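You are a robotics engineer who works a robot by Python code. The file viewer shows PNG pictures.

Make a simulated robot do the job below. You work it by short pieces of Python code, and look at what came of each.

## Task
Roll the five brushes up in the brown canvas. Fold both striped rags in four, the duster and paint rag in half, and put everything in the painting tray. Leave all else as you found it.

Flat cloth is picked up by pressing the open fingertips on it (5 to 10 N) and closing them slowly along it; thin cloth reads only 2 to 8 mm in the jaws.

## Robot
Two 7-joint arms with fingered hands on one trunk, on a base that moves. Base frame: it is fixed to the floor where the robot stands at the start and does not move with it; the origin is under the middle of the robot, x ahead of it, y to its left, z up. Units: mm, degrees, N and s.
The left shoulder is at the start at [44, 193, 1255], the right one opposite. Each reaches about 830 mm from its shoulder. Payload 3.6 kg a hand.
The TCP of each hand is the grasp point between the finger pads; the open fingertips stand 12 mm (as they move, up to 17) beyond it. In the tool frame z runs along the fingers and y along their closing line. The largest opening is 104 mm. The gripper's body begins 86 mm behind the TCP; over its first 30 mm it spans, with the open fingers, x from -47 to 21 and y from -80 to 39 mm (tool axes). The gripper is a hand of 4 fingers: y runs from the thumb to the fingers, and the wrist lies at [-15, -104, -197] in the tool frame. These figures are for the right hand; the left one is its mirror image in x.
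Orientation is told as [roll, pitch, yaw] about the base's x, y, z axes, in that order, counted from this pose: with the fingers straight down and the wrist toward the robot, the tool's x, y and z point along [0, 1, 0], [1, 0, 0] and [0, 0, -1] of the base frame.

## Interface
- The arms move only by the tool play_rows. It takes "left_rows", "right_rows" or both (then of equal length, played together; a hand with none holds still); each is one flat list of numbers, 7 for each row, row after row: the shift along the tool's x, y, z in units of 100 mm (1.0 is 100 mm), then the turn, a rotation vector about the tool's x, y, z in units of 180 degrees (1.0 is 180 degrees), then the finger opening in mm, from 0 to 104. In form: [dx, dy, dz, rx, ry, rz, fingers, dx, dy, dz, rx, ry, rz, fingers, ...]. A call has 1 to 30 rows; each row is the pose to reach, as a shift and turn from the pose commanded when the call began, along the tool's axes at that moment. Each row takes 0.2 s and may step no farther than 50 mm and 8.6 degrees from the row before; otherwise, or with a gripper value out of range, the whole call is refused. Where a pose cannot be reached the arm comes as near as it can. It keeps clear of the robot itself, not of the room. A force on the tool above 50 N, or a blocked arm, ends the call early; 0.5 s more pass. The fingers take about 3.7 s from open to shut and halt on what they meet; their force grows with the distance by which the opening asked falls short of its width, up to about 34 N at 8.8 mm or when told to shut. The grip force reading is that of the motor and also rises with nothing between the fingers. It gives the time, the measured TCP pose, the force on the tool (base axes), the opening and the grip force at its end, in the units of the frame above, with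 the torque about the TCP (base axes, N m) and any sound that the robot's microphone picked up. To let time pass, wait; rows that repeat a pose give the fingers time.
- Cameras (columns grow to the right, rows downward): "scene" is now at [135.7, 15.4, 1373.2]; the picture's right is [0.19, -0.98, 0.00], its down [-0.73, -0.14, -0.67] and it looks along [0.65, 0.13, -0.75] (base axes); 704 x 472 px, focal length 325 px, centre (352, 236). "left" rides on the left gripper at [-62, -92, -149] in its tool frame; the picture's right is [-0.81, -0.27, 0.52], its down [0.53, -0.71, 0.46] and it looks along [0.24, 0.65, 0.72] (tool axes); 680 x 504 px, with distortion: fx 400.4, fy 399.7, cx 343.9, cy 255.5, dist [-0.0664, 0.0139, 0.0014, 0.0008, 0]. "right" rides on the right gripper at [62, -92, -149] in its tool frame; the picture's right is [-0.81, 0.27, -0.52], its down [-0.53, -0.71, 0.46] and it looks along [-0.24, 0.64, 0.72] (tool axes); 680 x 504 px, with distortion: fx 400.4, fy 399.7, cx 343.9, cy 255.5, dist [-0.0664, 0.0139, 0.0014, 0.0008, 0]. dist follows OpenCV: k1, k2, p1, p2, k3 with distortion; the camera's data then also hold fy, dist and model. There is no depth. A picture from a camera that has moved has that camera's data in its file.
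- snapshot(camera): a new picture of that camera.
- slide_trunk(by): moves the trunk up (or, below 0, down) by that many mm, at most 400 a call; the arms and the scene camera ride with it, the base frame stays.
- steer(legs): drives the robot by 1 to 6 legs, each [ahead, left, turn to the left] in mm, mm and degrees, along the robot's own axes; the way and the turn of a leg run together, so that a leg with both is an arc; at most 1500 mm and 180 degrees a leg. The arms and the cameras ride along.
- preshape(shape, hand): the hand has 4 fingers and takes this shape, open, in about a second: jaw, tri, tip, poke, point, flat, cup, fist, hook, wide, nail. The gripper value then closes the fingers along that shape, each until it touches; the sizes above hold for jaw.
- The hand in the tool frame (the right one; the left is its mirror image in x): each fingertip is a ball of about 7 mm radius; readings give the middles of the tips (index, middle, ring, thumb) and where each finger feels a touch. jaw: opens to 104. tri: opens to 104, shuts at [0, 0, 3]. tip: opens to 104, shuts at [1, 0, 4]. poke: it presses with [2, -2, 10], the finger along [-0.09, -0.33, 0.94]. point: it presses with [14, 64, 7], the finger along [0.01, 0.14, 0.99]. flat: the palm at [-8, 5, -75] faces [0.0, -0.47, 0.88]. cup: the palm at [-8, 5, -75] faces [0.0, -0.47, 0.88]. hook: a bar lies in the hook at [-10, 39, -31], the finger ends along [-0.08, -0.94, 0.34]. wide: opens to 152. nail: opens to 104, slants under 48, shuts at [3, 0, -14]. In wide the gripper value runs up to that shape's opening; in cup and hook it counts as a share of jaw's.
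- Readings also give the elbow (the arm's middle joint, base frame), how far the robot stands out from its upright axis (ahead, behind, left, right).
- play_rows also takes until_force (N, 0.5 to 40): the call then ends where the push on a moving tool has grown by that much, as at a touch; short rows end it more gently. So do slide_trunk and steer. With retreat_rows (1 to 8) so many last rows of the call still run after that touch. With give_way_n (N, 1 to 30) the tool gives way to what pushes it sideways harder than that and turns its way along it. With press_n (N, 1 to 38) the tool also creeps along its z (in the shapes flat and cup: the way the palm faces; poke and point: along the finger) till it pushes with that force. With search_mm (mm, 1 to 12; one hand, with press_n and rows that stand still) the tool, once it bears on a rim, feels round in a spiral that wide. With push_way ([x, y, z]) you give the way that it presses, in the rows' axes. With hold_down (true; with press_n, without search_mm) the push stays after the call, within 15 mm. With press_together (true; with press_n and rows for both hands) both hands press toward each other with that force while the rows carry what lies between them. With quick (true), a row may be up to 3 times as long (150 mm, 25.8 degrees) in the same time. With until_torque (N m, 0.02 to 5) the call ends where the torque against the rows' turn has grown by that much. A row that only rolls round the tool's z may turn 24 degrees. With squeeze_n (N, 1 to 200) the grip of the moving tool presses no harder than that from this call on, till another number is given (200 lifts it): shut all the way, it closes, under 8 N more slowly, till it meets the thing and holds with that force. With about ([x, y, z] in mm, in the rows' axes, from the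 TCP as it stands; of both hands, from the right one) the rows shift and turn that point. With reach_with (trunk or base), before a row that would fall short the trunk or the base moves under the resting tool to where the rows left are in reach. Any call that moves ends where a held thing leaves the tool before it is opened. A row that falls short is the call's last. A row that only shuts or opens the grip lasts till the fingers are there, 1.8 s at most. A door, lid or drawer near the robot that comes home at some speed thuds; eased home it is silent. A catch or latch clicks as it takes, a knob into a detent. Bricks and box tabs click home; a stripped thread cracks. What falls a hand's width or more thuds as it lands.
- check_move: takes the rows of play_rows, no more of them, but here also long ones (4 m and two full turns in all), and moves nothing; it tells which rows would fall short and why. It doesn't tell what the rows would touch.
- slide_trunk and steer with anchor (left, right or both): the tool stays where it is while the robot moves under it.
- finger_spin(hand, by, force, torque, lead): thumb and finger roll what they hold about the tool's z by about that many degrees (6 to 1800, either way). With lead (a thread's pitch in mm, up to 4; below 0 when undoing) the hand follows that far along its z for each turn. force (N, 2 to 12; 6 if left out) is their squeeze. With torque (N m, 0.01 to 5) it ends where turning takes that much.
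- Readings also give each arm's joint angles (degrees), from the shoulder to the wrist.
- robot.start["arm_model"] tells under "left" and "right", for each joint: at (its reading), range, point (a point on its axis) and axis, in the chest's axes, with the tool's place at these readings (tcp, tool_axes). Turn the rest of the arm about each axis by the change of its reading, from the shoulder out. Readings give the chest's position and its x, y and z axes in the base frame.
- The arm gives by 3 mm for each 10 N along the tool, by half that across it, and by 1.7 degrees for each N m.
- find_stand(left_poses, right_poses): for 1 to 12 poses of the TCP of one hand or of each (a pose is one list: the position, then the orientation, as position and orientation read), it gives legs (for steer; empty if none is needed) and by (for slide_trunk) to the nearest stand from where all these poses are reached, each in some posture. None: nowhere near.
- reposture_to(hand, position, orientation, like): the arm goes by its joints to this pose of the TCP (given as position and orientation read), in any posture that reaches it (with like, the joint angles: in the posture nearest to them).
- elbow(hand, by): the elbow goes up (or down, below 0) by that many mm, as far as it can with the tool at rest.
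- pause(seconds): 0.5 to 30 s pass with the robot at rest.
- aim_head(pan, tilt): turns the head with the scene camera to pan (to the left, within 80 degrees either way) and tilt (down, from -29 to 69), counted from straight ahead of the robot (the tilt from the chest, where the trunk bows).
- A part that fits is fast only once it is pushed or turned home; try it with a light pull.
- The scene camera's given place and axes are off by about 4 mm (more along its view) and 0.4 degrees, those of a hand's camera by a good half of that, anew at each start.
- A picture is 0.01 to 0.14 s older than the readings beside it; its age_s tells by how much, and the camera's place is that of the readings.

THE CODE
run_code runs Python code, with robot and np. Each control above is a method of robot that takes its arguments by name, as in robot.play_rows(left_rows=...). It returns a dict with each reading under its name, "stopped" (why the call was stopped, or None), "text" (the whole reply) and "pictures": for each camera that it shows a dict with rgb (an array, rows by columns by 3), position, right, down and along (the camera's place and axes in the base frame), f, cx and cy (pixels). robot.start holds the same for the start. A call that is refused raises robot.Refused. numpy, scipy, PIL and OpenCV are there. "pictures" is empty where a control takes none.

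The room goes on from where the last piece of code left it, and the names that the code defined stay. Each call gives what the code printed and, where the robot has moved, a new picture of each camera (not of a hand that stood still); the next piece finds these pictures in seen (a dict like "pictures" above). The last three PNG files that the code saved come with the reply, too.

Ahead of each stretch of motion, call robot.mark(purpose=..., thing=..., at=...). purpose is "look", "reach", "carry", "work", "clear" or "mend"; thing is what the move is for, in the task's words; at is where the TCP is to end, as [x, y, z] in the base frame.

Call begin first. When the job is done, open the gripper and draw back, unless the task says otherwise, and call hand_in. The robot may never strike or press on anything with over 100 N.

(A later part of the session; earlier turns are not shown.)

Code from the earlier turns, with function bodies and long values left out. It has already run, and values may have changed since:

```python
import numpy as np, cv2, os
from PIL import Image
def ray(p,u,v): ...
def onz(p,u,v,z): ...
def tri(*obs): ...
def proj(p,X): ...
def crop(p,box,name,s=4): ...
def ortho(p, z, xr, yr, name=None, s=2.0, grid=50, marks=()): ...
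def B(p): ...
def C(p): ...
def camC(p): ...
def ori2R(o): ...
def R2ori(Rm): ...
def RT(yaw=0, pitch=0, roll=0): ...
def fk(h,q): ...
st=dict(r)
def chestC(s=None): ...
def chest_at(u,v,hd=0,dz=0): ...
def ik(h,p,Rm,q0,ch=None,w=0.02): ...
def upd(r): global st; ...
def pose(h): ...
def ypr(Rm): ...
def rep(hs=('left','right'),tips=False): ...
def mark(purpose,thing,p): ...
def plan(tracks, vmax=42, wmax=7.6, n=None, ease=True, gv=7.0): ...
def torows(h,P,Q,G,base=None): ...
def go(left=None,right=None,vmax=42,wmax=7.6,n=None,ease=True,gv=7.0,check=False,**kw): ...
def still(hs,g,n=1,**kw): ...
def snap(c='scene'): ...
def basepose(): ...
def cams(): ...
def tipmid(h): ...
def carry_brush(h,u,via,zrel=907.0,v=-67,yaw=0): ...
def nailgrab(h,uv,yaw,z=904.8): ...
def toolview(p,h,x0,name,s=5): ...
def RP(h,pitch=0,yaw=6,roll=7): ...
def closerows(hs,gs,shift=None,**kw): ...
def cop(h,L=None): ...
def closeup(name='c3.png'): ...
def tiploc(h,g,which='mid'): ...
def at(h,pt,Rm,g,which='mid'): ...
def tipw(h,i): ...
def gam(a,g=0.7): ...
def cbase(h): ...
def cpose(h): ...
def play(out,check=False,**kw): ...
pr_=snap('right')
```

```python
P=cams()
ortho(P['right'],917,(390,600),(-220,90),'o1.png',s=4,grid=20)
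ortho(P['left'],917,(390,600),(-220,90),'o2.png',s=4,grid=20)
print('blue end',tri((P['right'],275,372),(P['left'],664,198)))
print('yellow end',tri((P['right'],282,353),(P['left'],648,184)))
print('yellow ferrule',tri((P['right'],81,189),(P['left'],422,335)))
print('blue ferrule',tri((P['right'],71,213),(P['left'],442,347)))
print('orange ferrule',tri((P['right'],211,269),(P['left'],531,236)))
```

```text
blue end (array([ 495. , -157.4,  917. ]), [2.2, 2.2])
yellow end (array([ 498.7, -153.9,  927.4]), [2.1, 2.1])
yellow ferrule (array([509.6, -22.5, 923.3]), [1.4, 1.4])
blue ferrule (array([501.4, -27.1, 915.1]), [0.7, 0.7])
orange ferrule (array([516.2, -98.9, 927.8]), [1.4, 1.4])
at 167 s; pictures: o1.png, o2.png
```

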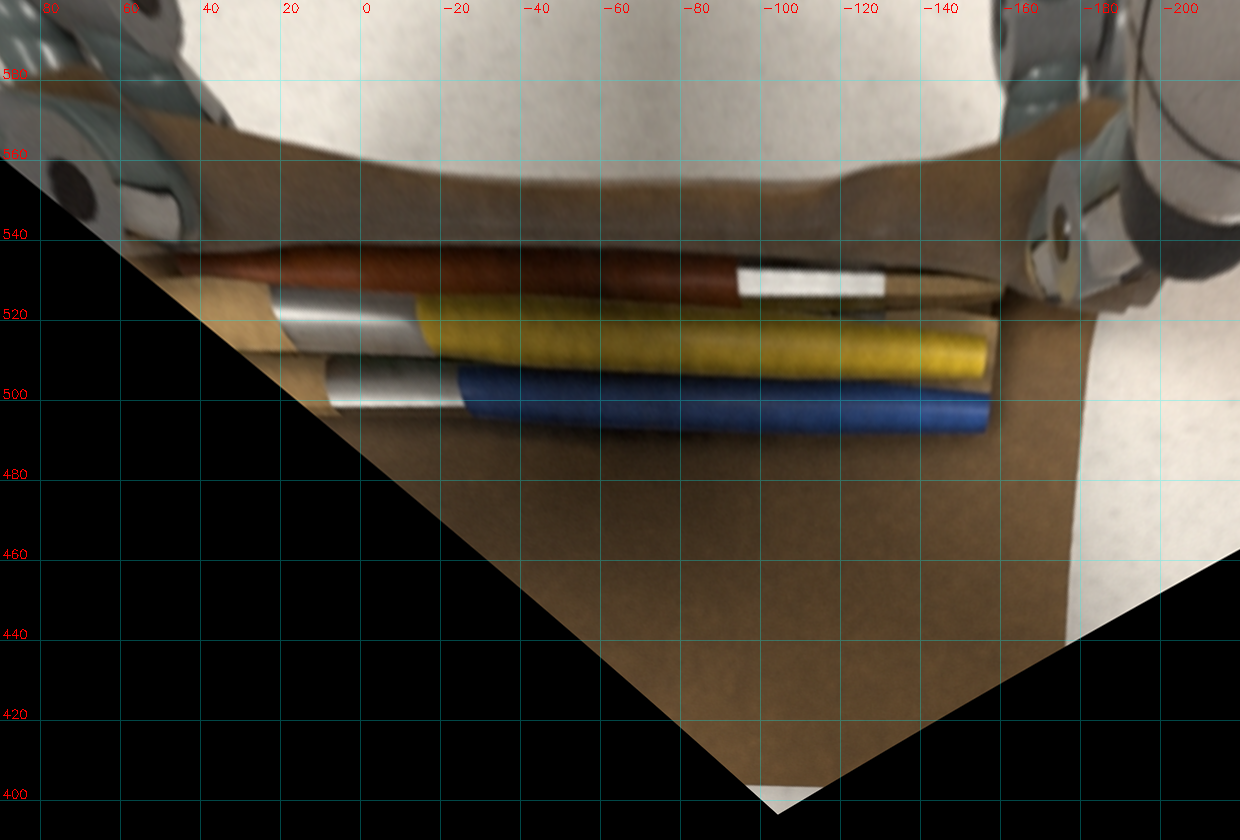

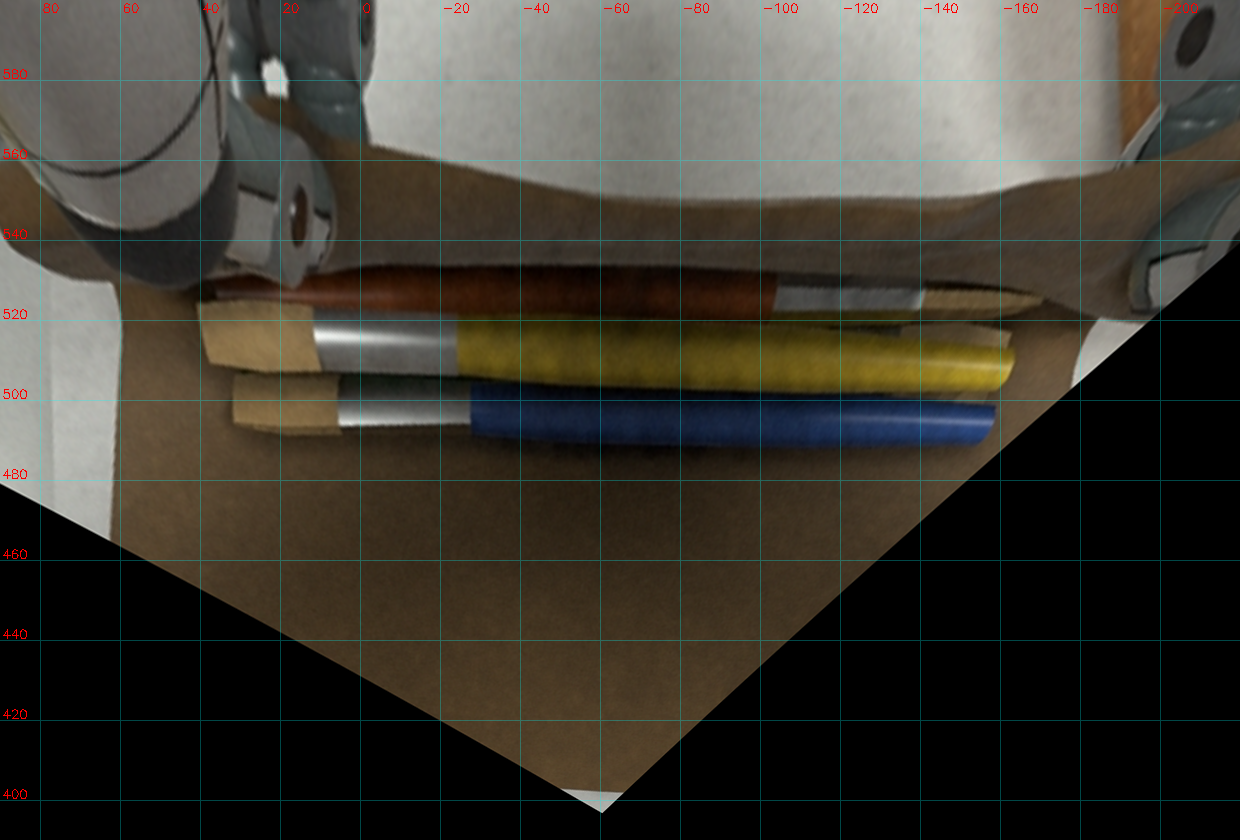

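```python
mark('work','brown canvas',(462,-169,975))
go(left=[((462,3,976),RP('left',-16,9,3),0)],right=[((462,-168,975),RP('right',-16,9,3),0)],vmax=7)
rep()
ortho(snap('right'),917,(330,560),(-220,90),'o1.png',s=4,grid=20)
ortho(snap('left'),917,(330,560),(-220,90),'o2.png',s=4,grid=20)
```

```text
t 169.6 stopped: None
  left [462.7   2.6 975.8] ypr [ -9.5 -15.7  -0.2] w 4.5 gf 19.7 F [ 0.3 -2.6  0.2] q [34, 34, -48, 120, 5, -71, 49] elb [ 147.  271. 1071.]
  right [ 462.1 -168.4  974.4] ypr [  9.4 -15.6   0.5] w 0.0 gf 19.7 F [ 0.3  2.2 -0.2] q [26, 30, -38, 120, 4, -71, 40] elb [ 124. -411. 1050.]
  extra {"left joints allow a turn about the tool's z of": [240.0, -90.0], "right joints allow a turn about the tool's z of": [90.0, -240.0]}
at 171 s; pictures: scene, right, left, o1.png, o2.png
```

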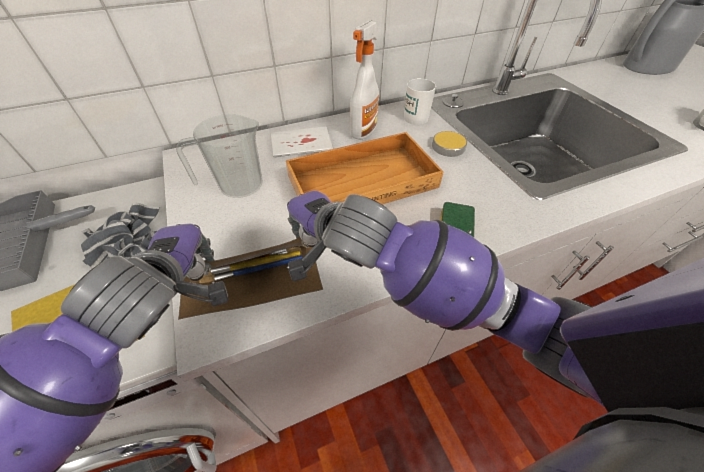

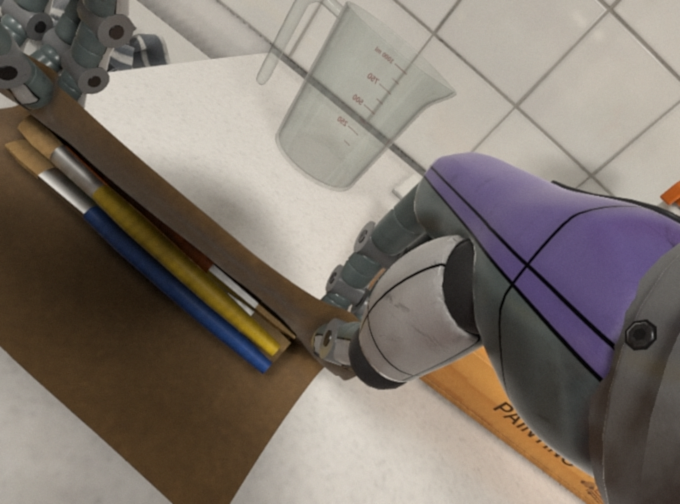

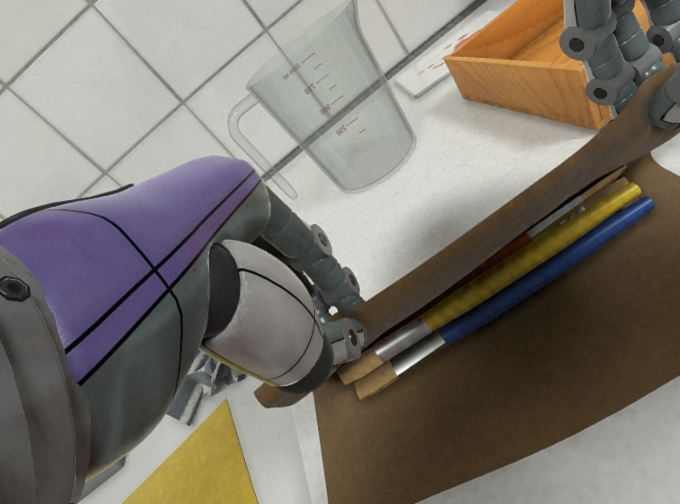

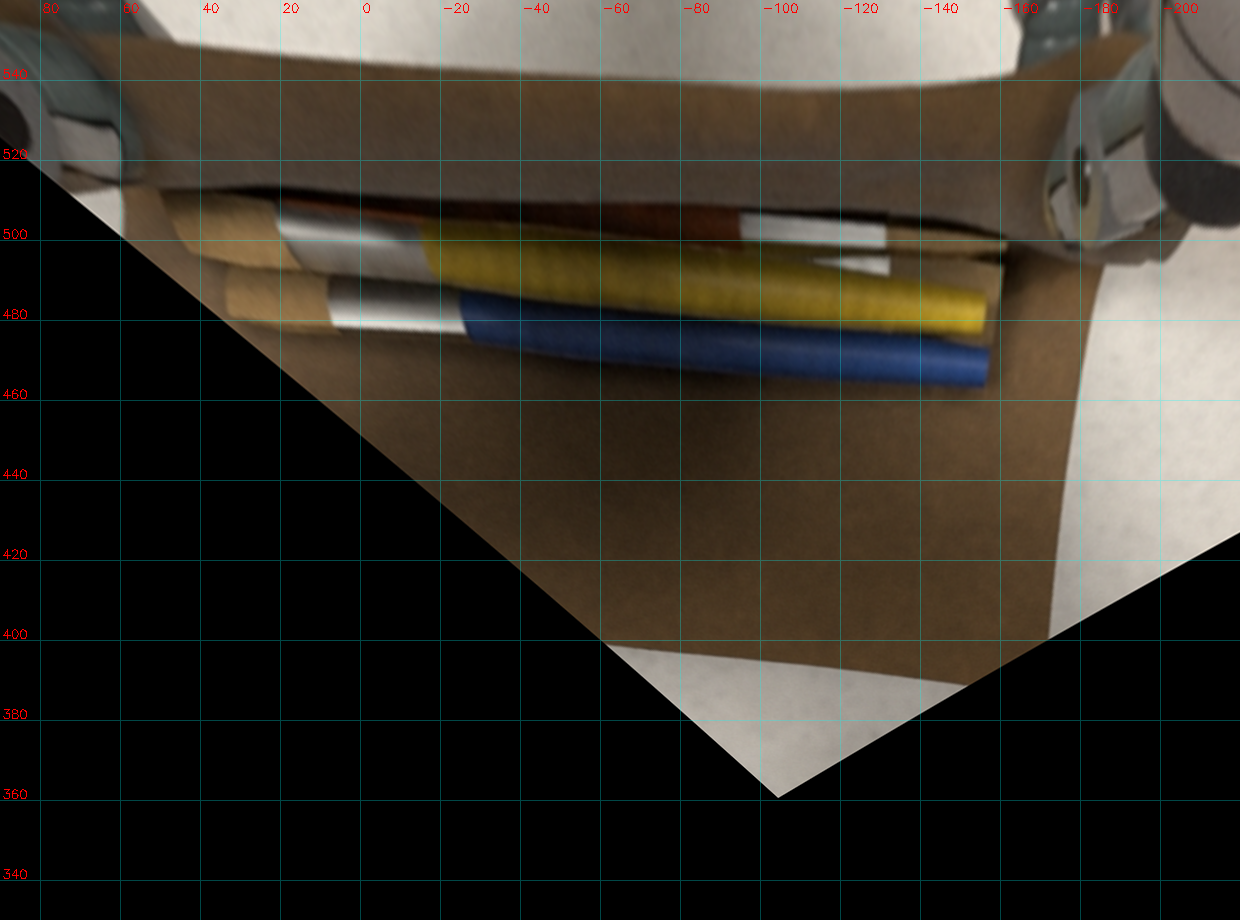

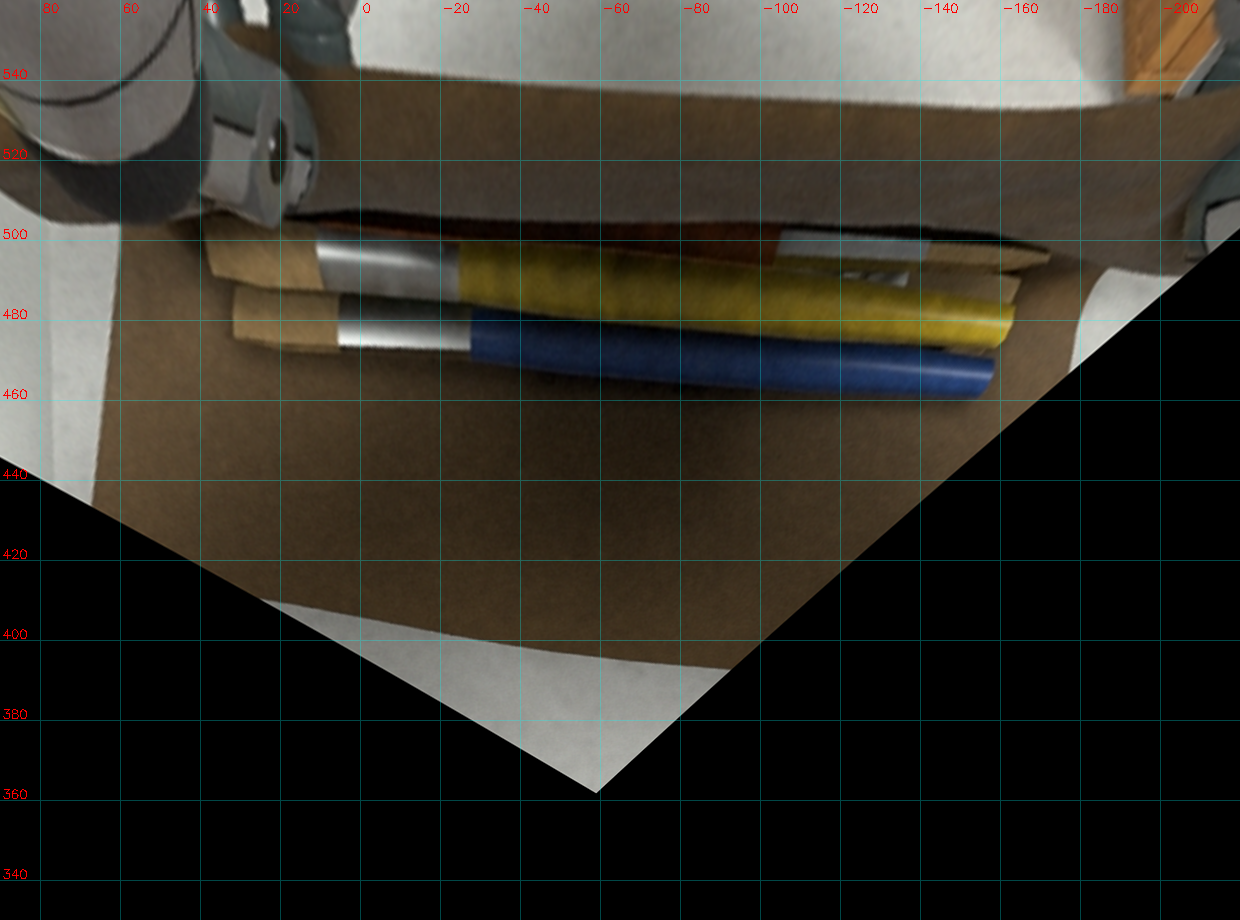

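```python
mark('work','brown canvas',(570,-153,925))
def both(u,z,pt,vl,vr,g=0,yaw=9,roll=3):
    return ((u,vl,z+1),RP('left',pt,yaw,roll),g),((u,vr,z),RP('right',pt,yaw,roll),g)
W=[both(444,976,-16,2,-167),both(500,984,-12,7,-161),both(556,965,-10,13,-155),both(580,940,-12,15,-153)]
go(left=[w[0] for w in W],right=[w[1] for w in W],vmax=14)
rep()
crop(snap('scene'),(150,170,350,330),'c2.png',6)
```

```text
t 174.0 stopped: None
  left [579.8  15.4 940.9] ypr [ -9.3 -11.7  -1. ] w 4.5 gf 19.9 F [-0.  -1.   0.5] q [47, 25, -47, 87, 17, -57, 38] elb [ 210.  228. 1091.]
  right [ 580.6 -153.4  941.2] ypr [  8.9 -11.8   1. ] w 0.0 gf 20.5 F [-0.   0.3  0.1] q [43, 19, -39, 87, 12, -60, 32] elb [ 204. -352. 1071.]
  extra {"left joints allow a turn about the tool's z of": [100.0, -110.0], "right joints allow a turn about the tool's z of": [110.0, -100.0]}
at 174 s; pictures: scene, right, left, c2.png
```

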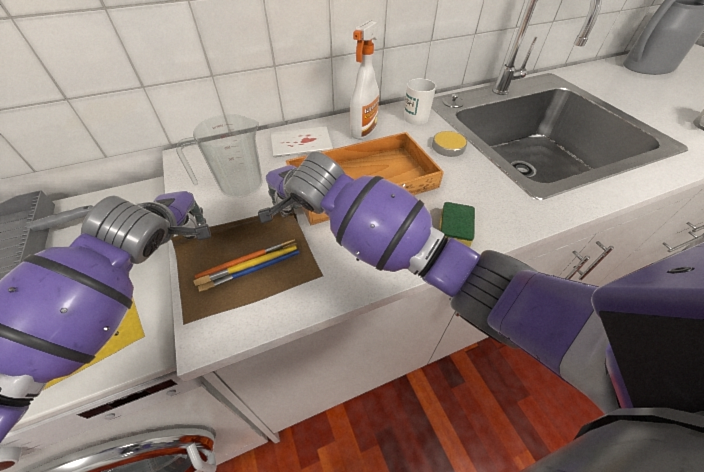

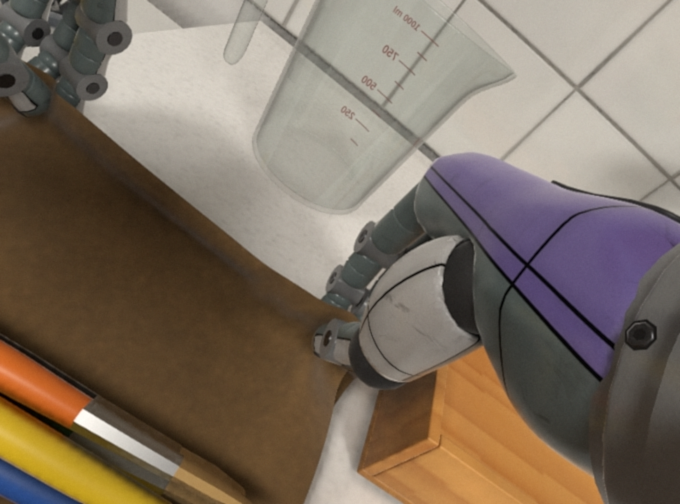

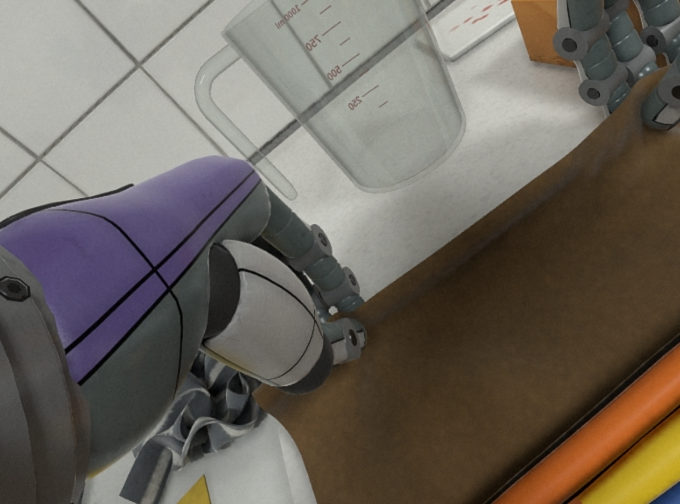

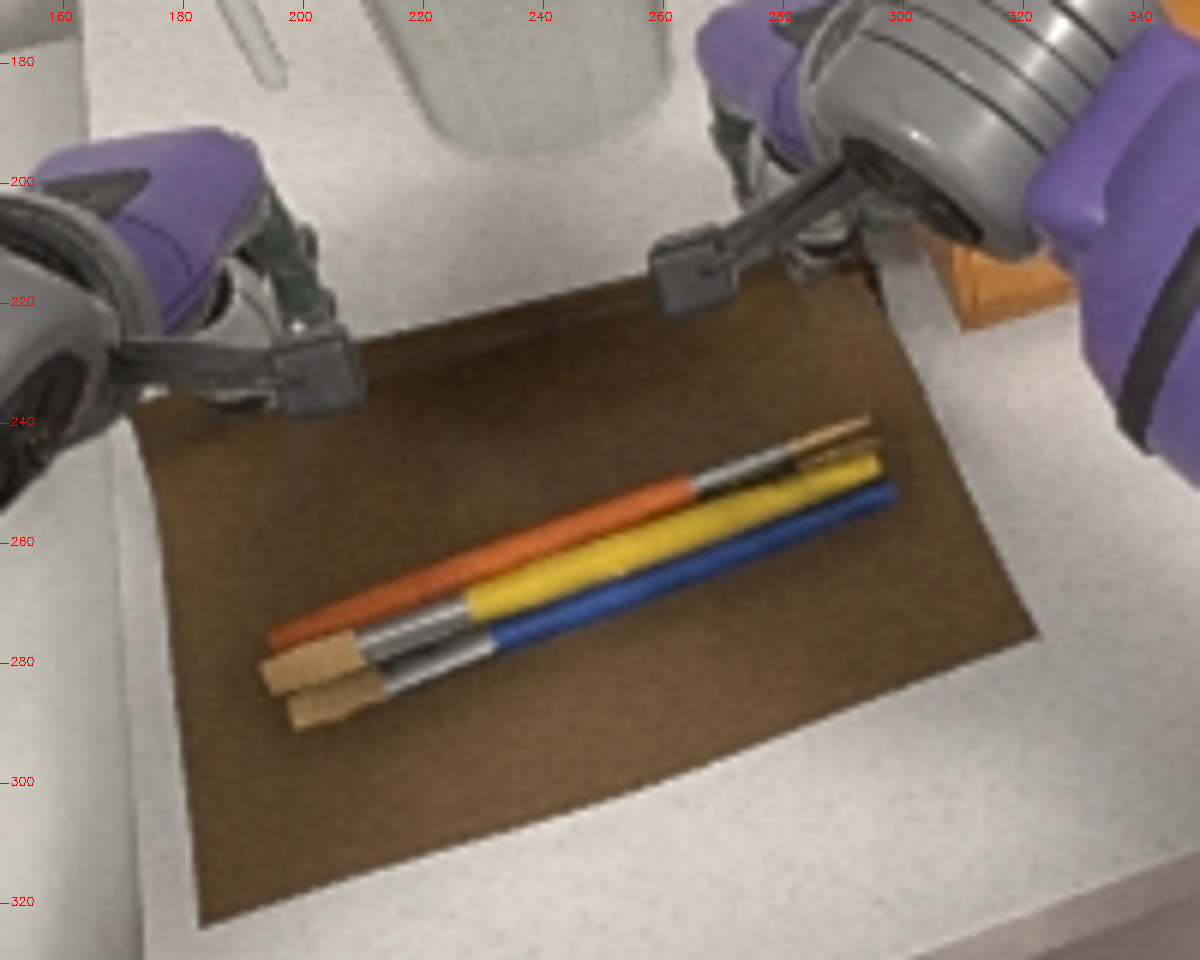

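```python
W=[both(576,932,-12,15,-153),both(565,925,-8,15,-153)]
go(left=[w[0] for w in W],right=[w[1] for w in W],vmax=5)
mark('clear','brown canvas',(545,-140,965))
still(['left','right'],22,2)
W=[both(563,950,-6,14,-151,24),both(535,968,-3,8,-140,26)]
go(left=[w[0] for w in W],right=[w[1] for w in W],vmax=12)
rep()
ortho(snap('scene'),912,(320,700),(-240,120),'o1.png',s=3,grid=20)
```

```text
t 179.8 stopped: None
  left [535.    7.9 968.9] ypr [-8.9 -2.9 -2.4] w 23.8 gf 0.1 F [0.1 0.1 0.4] q [48, 27, -46, 96, 25, -72, 38] elb [ 214.  236. 1100.]
  right [ 534.6 -140.2  967.8] ypr [ 9.1 -2.9  2.6] w 24.5 gf 0.1 F [ 0.4 -0.3  0.1] q [44, 20, -40, 96, 19, -76, 33] elb [ 210. -357. 1078.]
  extra {"left joints allow a turn about the tool's z of": [110.0, -80.0], "right joints allow a turn about the tool's z of": [80.0, -110.0]}
at 180 s; pictures: scene, right, left, o1.png
```

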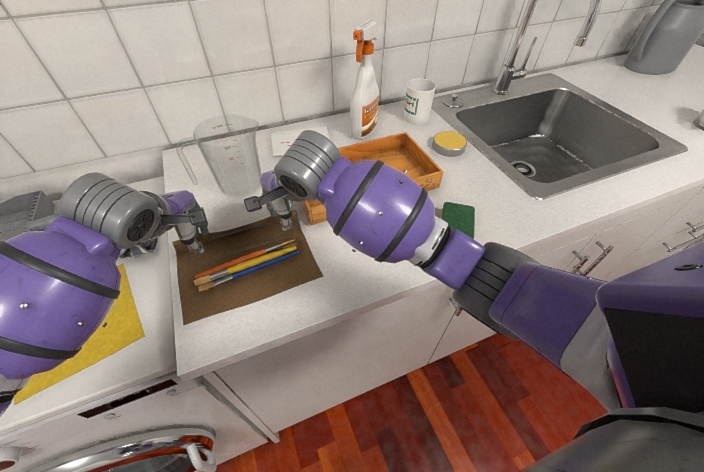

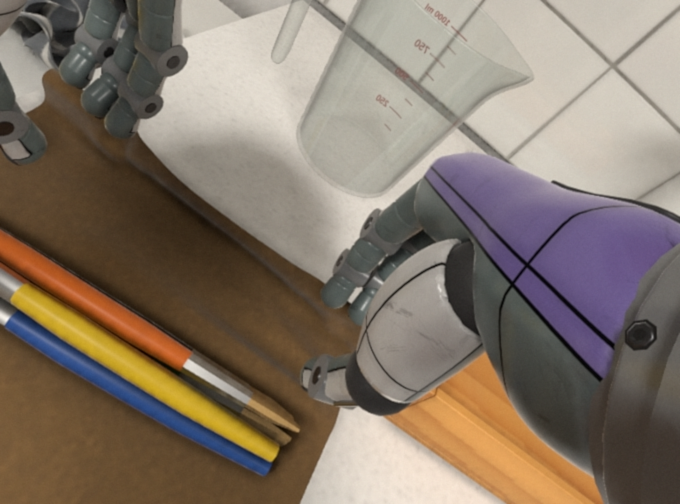

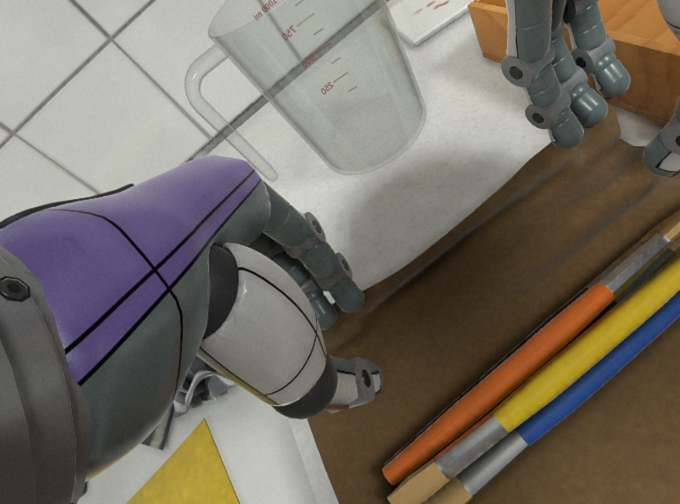

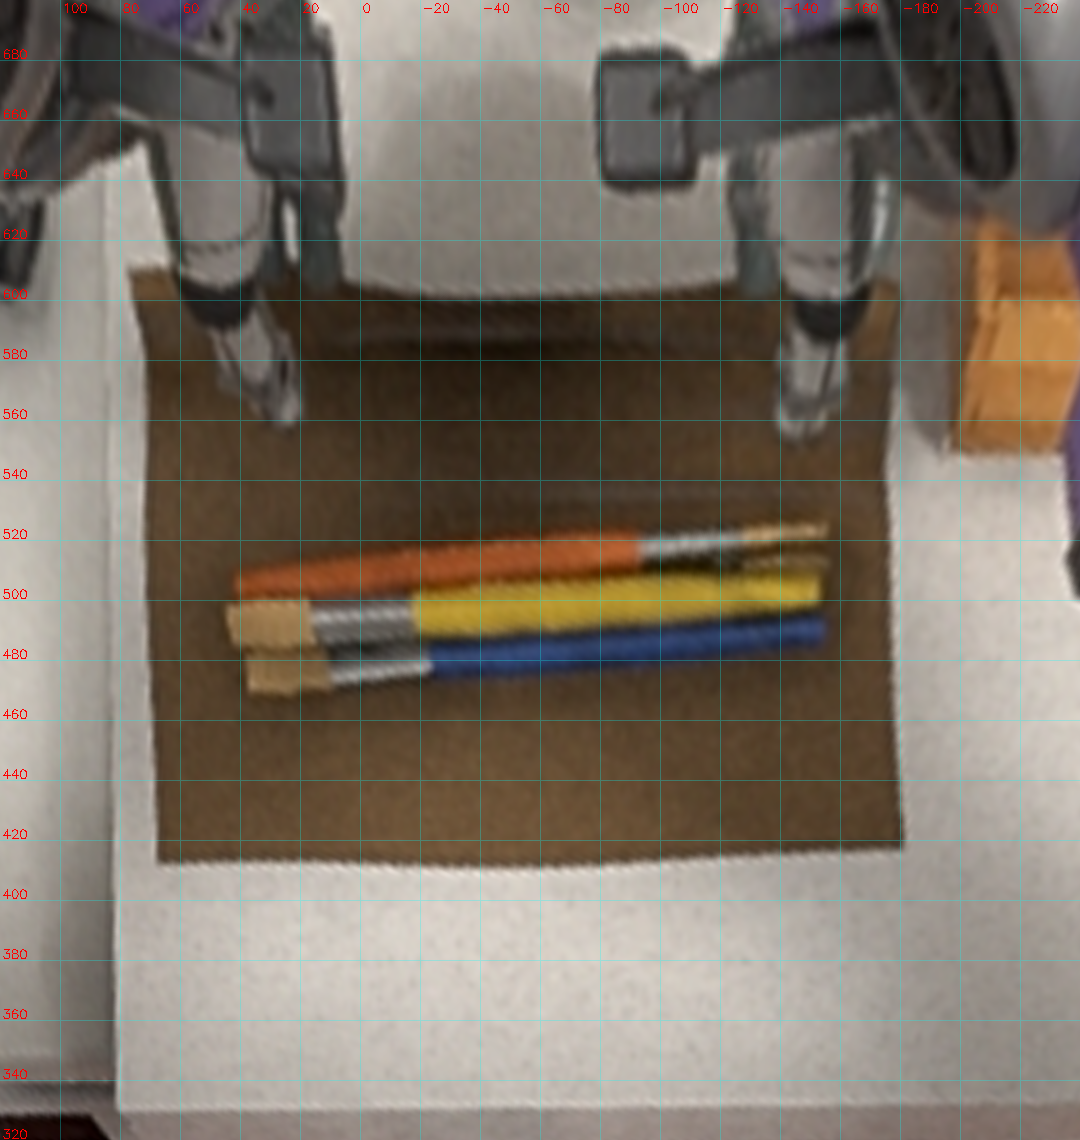

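```python
ps=snap('scene')
crop(ps,(160,280,380,400),'c1.png',6)
for u,v in((178,374),(250,351),(330,326)): print(onz(ps,u,v,910).round(1))
cp,cR=chestC();print(cp)
for du in(0,-60,-100):
    ch=(cp+[du,0,0],cR);print('du',du)
    for h,v in(('left',2),('right',-128)):
        q=np.array(st[h+'_joint angles'])
        for u,z,pt in((340,925,0),(321,912,-45),(400,950,10),(430,928,35),(500,928,45),(400,928,-40)):
            q,e,el=ik(h,np.array([u,v,z]),RP(h,pt,8,3),q,ch);print('  ',h,u,pt,q,e,el)
go(left=[((340,2,960),RP('left',0),30),((321,2,912),RP('left',-45,8,3),30)],right=[((340,-128,960),RP('right',0),30),((321,-128,912),RP('right',-45,8,3),30)],check=True)
```

```text
[332.6  80.3 910. ]
[327.1 -28.1 910. ]
[ 319.5 -160.6  910. ]
[  -5.89374313  -78.00053713 1310.8       ]
du 0
   left 340 0 [ 24.  38. -51. 131.   9. -83.  54.] 0.0 [ 100.  287. 1061.]
   left 321 -45 [ 14.  44. -77. 120. -70. -69.  95.] 0.0 [  44.  310. 1065.]
   left 400 10 [ 44.  36. -54. 117.  32. -86.  54.] 0.0 [ 182.  280. 1102.]
   left 430 35 [ 54.  24. -50.  85.  52. -94.  38.] 0.0 [ 235.  220. 1113.]
   left 500 45 [ 69.   7. -50.  39.  55. -92.  18.] 0.0 [ 295.  132. 1172.]
   left 400 -40 [ 25.  43. -72. 119. -50. -63.  88.] 0.0 [  94.  305. 1073.]
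   right 340 0 [ 19.  28. -46. 129.   3. -87.  47.] 0.0 [  87. -396. 1030.]
   right 321 -45 [ 11.  38. -74. 119. -71. -68.  91.] 0.0 [  37. -440. 1045.]
   right 400 10 [ 40.  28. -49. 116.  26. -91.  50.] 0.0 [ 181. -397. 1075.]
   right 430 35 [ 50.  17. -44.  84.  44. -99.  37.] 0.0 [ 234. -340. 1095.]
   right 500 45 [ 68.   2. -43.  36.  47. -93.  18.] 0.0 [ 296. -261. 1170.]
   right 400 -40 [ 23.  37. -70. 118. -50. -64.  83.] 0.0 [  93. -435. 1053.]
du -60
   left 340 0 [ 31.  34. -49. 120.  15. -79.  50.] 0.0 [  74.  272. 1066.]
   left 321 -45 [ 18.  41. -71. 115. -64. -62.  94.] 0.0 [   6.  299. 1060.]
   left 400 10 [ 48.  30. -50. 104.  34. -83.  45.] 0.0 [ 146.  252. 1103.]
   left 430 35 [ 60.  15. -47.  65.  49. -92.  28.] 0.0 [ 205.  178. 1133.]
   left 500 45 [ 79.  -3. -38.  11.  43. -81.   6.] 26.3 [ 253.   79. 1224.]
   left 400 -40 [ -4.  -4. -11. 111.  -9. -22.  -0.] 0.0 [-88.  87. 999.]
   right 340 0 [ 26.  25. -44. 119.   9. -83.  44.] 0.0 [  65. -383. 1037.]
   right 321 -45 [ 15.  35. -68. 114. -65. -61.  89.] 0.0 [-1.00e+00 -4.27e+02  1.04e+03]
   right 400 10 [ 45.  23. -46. 103.  28. -87.  43.] 0.0 [ 146. -372. 1082.]
   right 430 35 [ 58.  10. -42.  63.  42. -94.  28.] 0.0 [ 206. -304. 1124.]
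   right 500 45 [ 78.  -6. -34.  11.  38. -80.   8.] 28.1 [ 253. -220. 1225.]
   right 400 -40 [ 15.  25. -48. 109. -46. -47.  68.] 0.0 [   6. -385. 1021.]
du -100
   left 340 0 [ 36.  32. -48. 112.  18. -76.  47.] 0.0 [  57.  260. 1070.]
   left 321 -45 [ 21.  38. -67. 111. -60. -57.  93.] 0.0 [ -20.  288. 1056.]
   left 400 10 [ 50.  25. -48.  94.  34. -81.  39.] 0.0 [ 123.  229. 1105.]
   left 430 35 [ 66.   8. -45.  46.  46. -87.  19.] 0.0 [ 188.  139. 1160.]
   left 500 45 [ 80.  -3. -45.  11.  49. -76.   6.] 52.0 [ 214.   81. 1228.]
   left 400 -40 [  5.   4. -17. 104. -21. -25.  22.] 0.1 [-78. 128. 995.]
   right 340 0 [ 31.  23. -43. 111.  12. -80.  41.] 0.0 [  50. -372. 1044.]
   right 321 -45 [ 18.  32. -63. 109. -61. -55.  88.] 0.0 [ -26. -416. 1036.]
   right 400 10 [ 48.  19. -43.  92.  28. -85.  37.] 0.0 [ 123. -351. 1088.]
   right 430 35 [ 66.   3. -39.  44.  39. -88.  19.] 0.0 [ 189. -268. 1157.]
   right 500 45 [ 79.  -6. -32.  11.  37. -76.   8.] 53.6 [ 214. -223. 1228.]
   right 400 -40 [  3.  -9. -11. 103. -14. -22.   1.] 0.0 [ -87. -217.  999.]
13 rows; every row is in reach
left fingertips at the last pose, as now bent (base frame): [[323.0, 96.0, 924.0], [319.0, 113.0, 924.0], [314.0, 129.0, 928.0], [293.0, 99.0, 897.0]]
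right fingertips at the last pose, as now bent (base frame): [[357.0, -11.0, 924.0], [365.0, -26.0, 925.0], [369.0, -42.0, 929.0], [333.0, -31.0, 896.0]]
at 180 s; pictures: scene, c1.png
```

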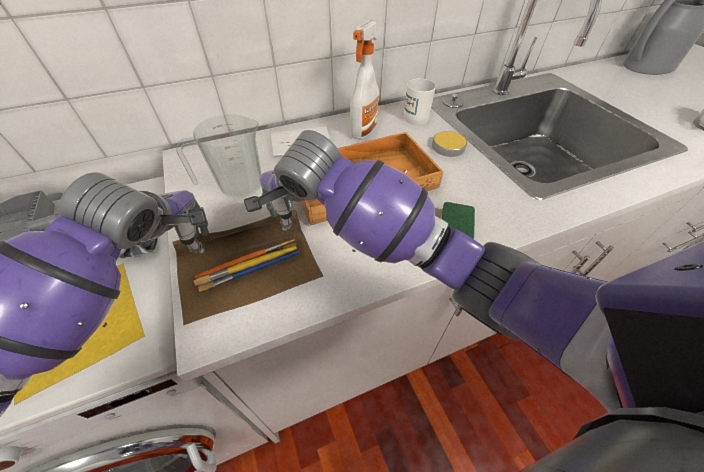

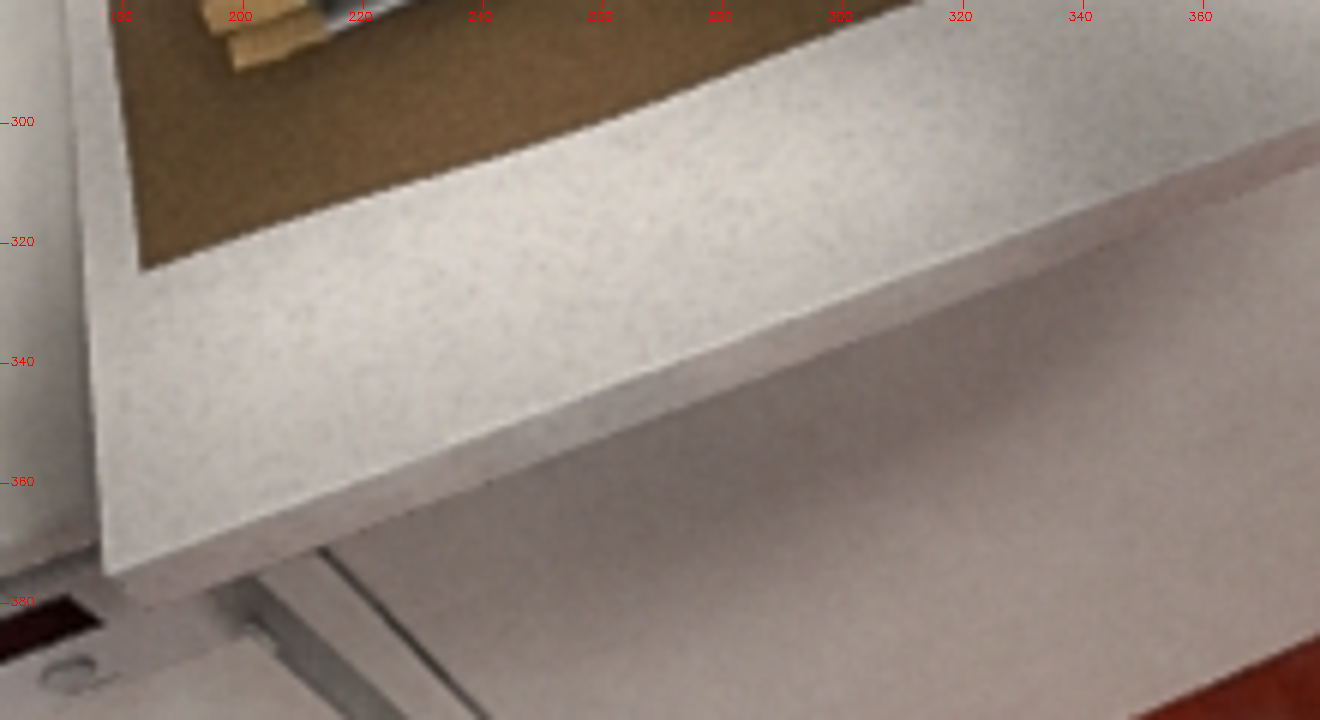

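```python
mark('reach','brown canvas, near edge',(410,-112,925))
Rl=RP('left',6,8,4);Rr=RP('right',6,8,4)
go(left=[at('left',(445,20,958),Rl,32),at('left',(431,20,919.5),Rl,34)],right=[at('right',(447,-124,958),Rr,32),at('right',(434,-124,919.5),Rr,34)],vmax=22)
still(['left','right'],None,2,press_n=3)
mark('work','brown canvas',(312,-122,925))
go(left=[at('left',(335,11,918.3),Rl,34)],right=[at('right',(335,-133,918.3),Rr,34)],vmax=12,press_n=3)
rep(tips=True)
ortho(snap('right'),910.5,(270,450),(-220,90),'o1.png',s=4,grid=20)
ortho(snap('left'),910.5,(270,450),(-220,90),'o2.png',s=4,grid=20)
```

```text
t 185.6 stopped: None
  left [310.3   2.8 924.6] ypr [-7.8  5.6 -4.6] w 32.9 gf 0.1 F [ 1.  -0.6  3.9] q [23, 39, -50, 134, 14, -86, 56] elb [  97.  293. 1064.]
    tips [[-6.0, 23.8, 3.7], [11.3, 24.0, 4.6], [28.3, 24.5, -0.4], [0.3, -24.8, 2.6]] -> [[332.6, -6.6, 919.1], [334.9, 10.4, 916.8], [338.1, 27.5, 920.3], [285.6, 6.3, 924.4]] {'left_touch': [None, [15.4, 22.4, 10.9], None, None]}
  right [ 310.2 -125.   925.4] ypr [8.  5.9 4.7] w 31.8 gf 0.1 F [0.4 0.1 0.9] q [19, 28, -46, 132, 8, -92, 49] elb [  86. -397. 1030.]
    tips [[5.5, 24.6, 3.6], [-10.6, 22.4, 2.8], [-27.1, 24.4, -0.5], [0.1, -23.1, 3.4]] -> [[333.3, -115.9, 919.8], [333.3, -132.2, 919.5], [337.8, -148.5, 921.2], [287.0, -127.9, 924.4]] {}
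  extra {"left joints allow a turn about the tool's z of": [250.0, -40.0], "right joints allow a turn about the tool's z of": [40.0, -250.0]}
at 186 s; pictures: scene, right, left, o1.png, o2.png
```

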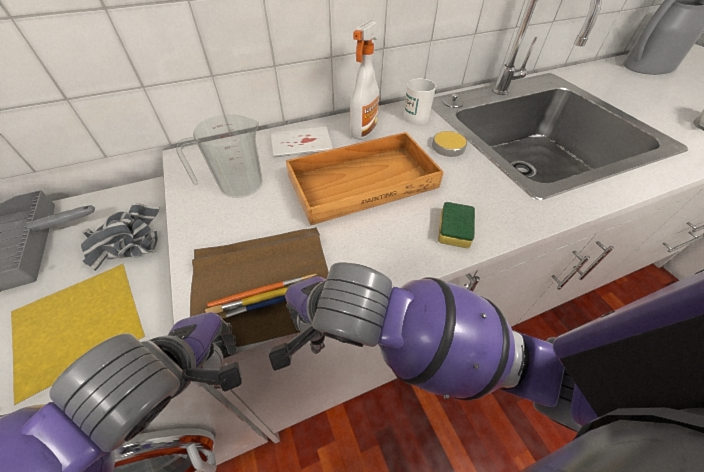

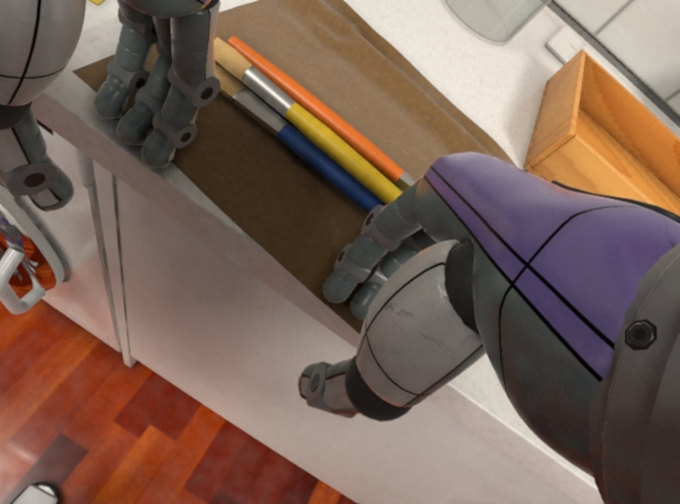

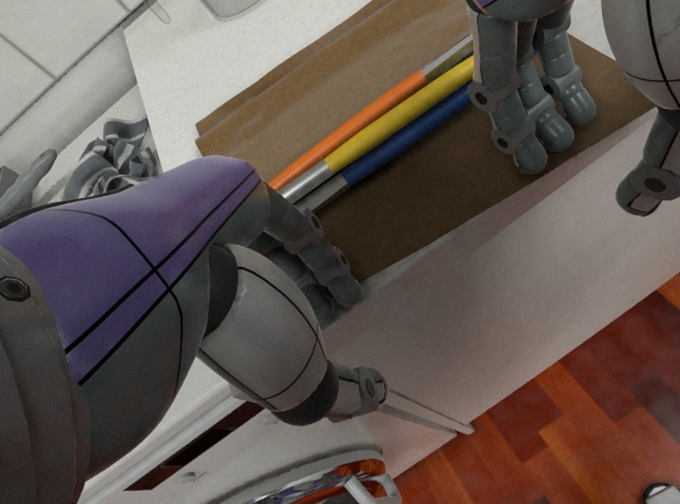

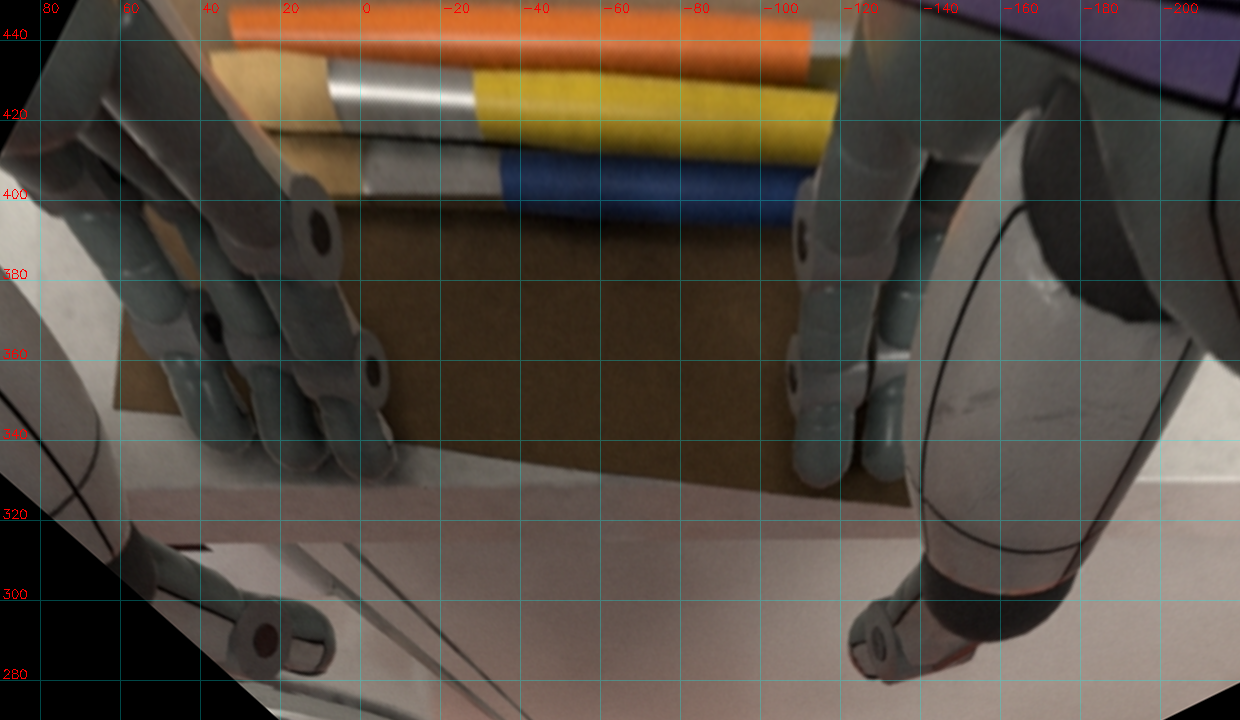

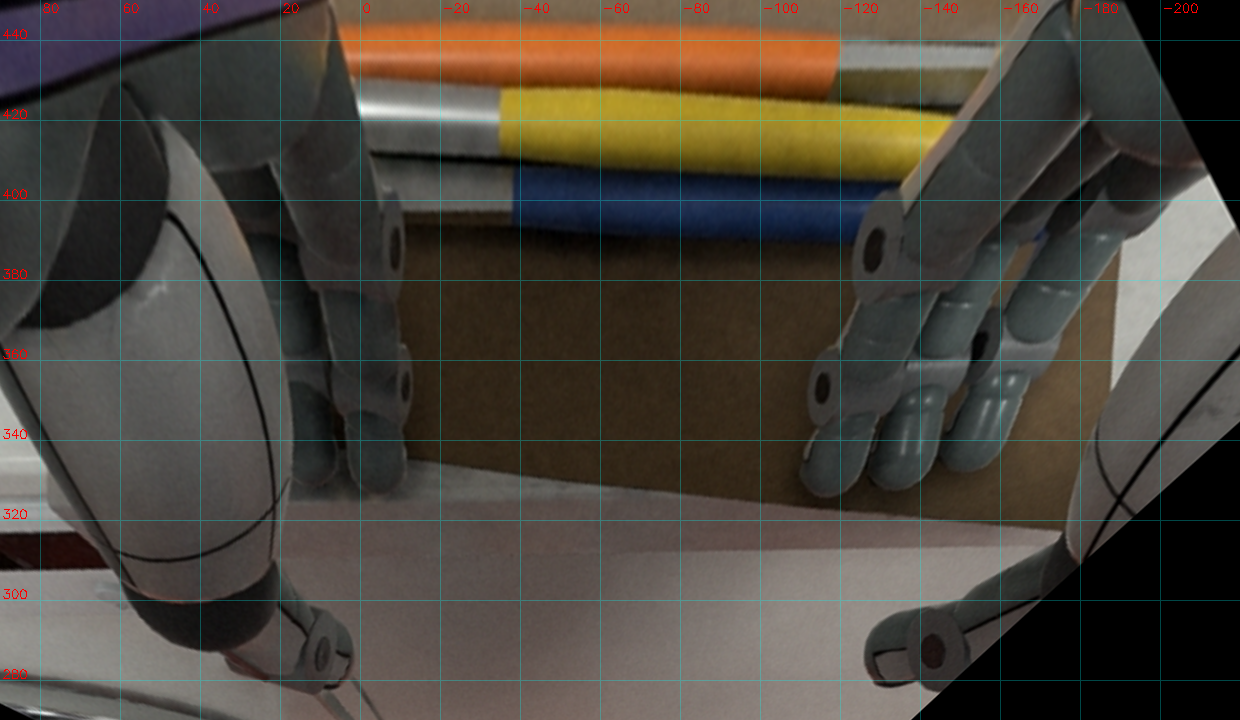

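```python
import inspect
rep(['left','right'])
```

```text
t 185.6 stopped: None
  left [310.3   2.8 924.6] ypr [-7.8  5.6 -4.6] w 32.9 gf 0.1 F [ 1.  -0.6  3.9] q [23, 39, -50, 134, 14, -86, 56] elb [  97.  293. 1064.]
  right [ 310.2 -125.   925.4] ypr [8.  5.9 4.7] w 31.8 gf 0.1 F [0.4 0.1 0.9] q [19, 28, -46, 132, 8, -92, 49] elb [  86. -397. 1030.]
  extra {"left joints allow a turn about the tool's z of": [250.0, -40.0], "right joints allow a turn about the tool's z of": [40.0, -250.0]}
at 186 s; pictures: none, as the robot has not moved
```

```python
sc=snap('scene'); l=snap('left'); r=snap('right')
Image.fromarray(sc['rgb']).resize((1408,944),Image.BICUBIC).save('s.png')
Image.fromarray(np.hstack([l['rgb'],r['rgb']])).save('lr.png')
ortho(sc,911,(280,600),(-260,140),'o.png',s=3)
```

```text
at 186 s; pictures: s.png, lr.png, o.png
```

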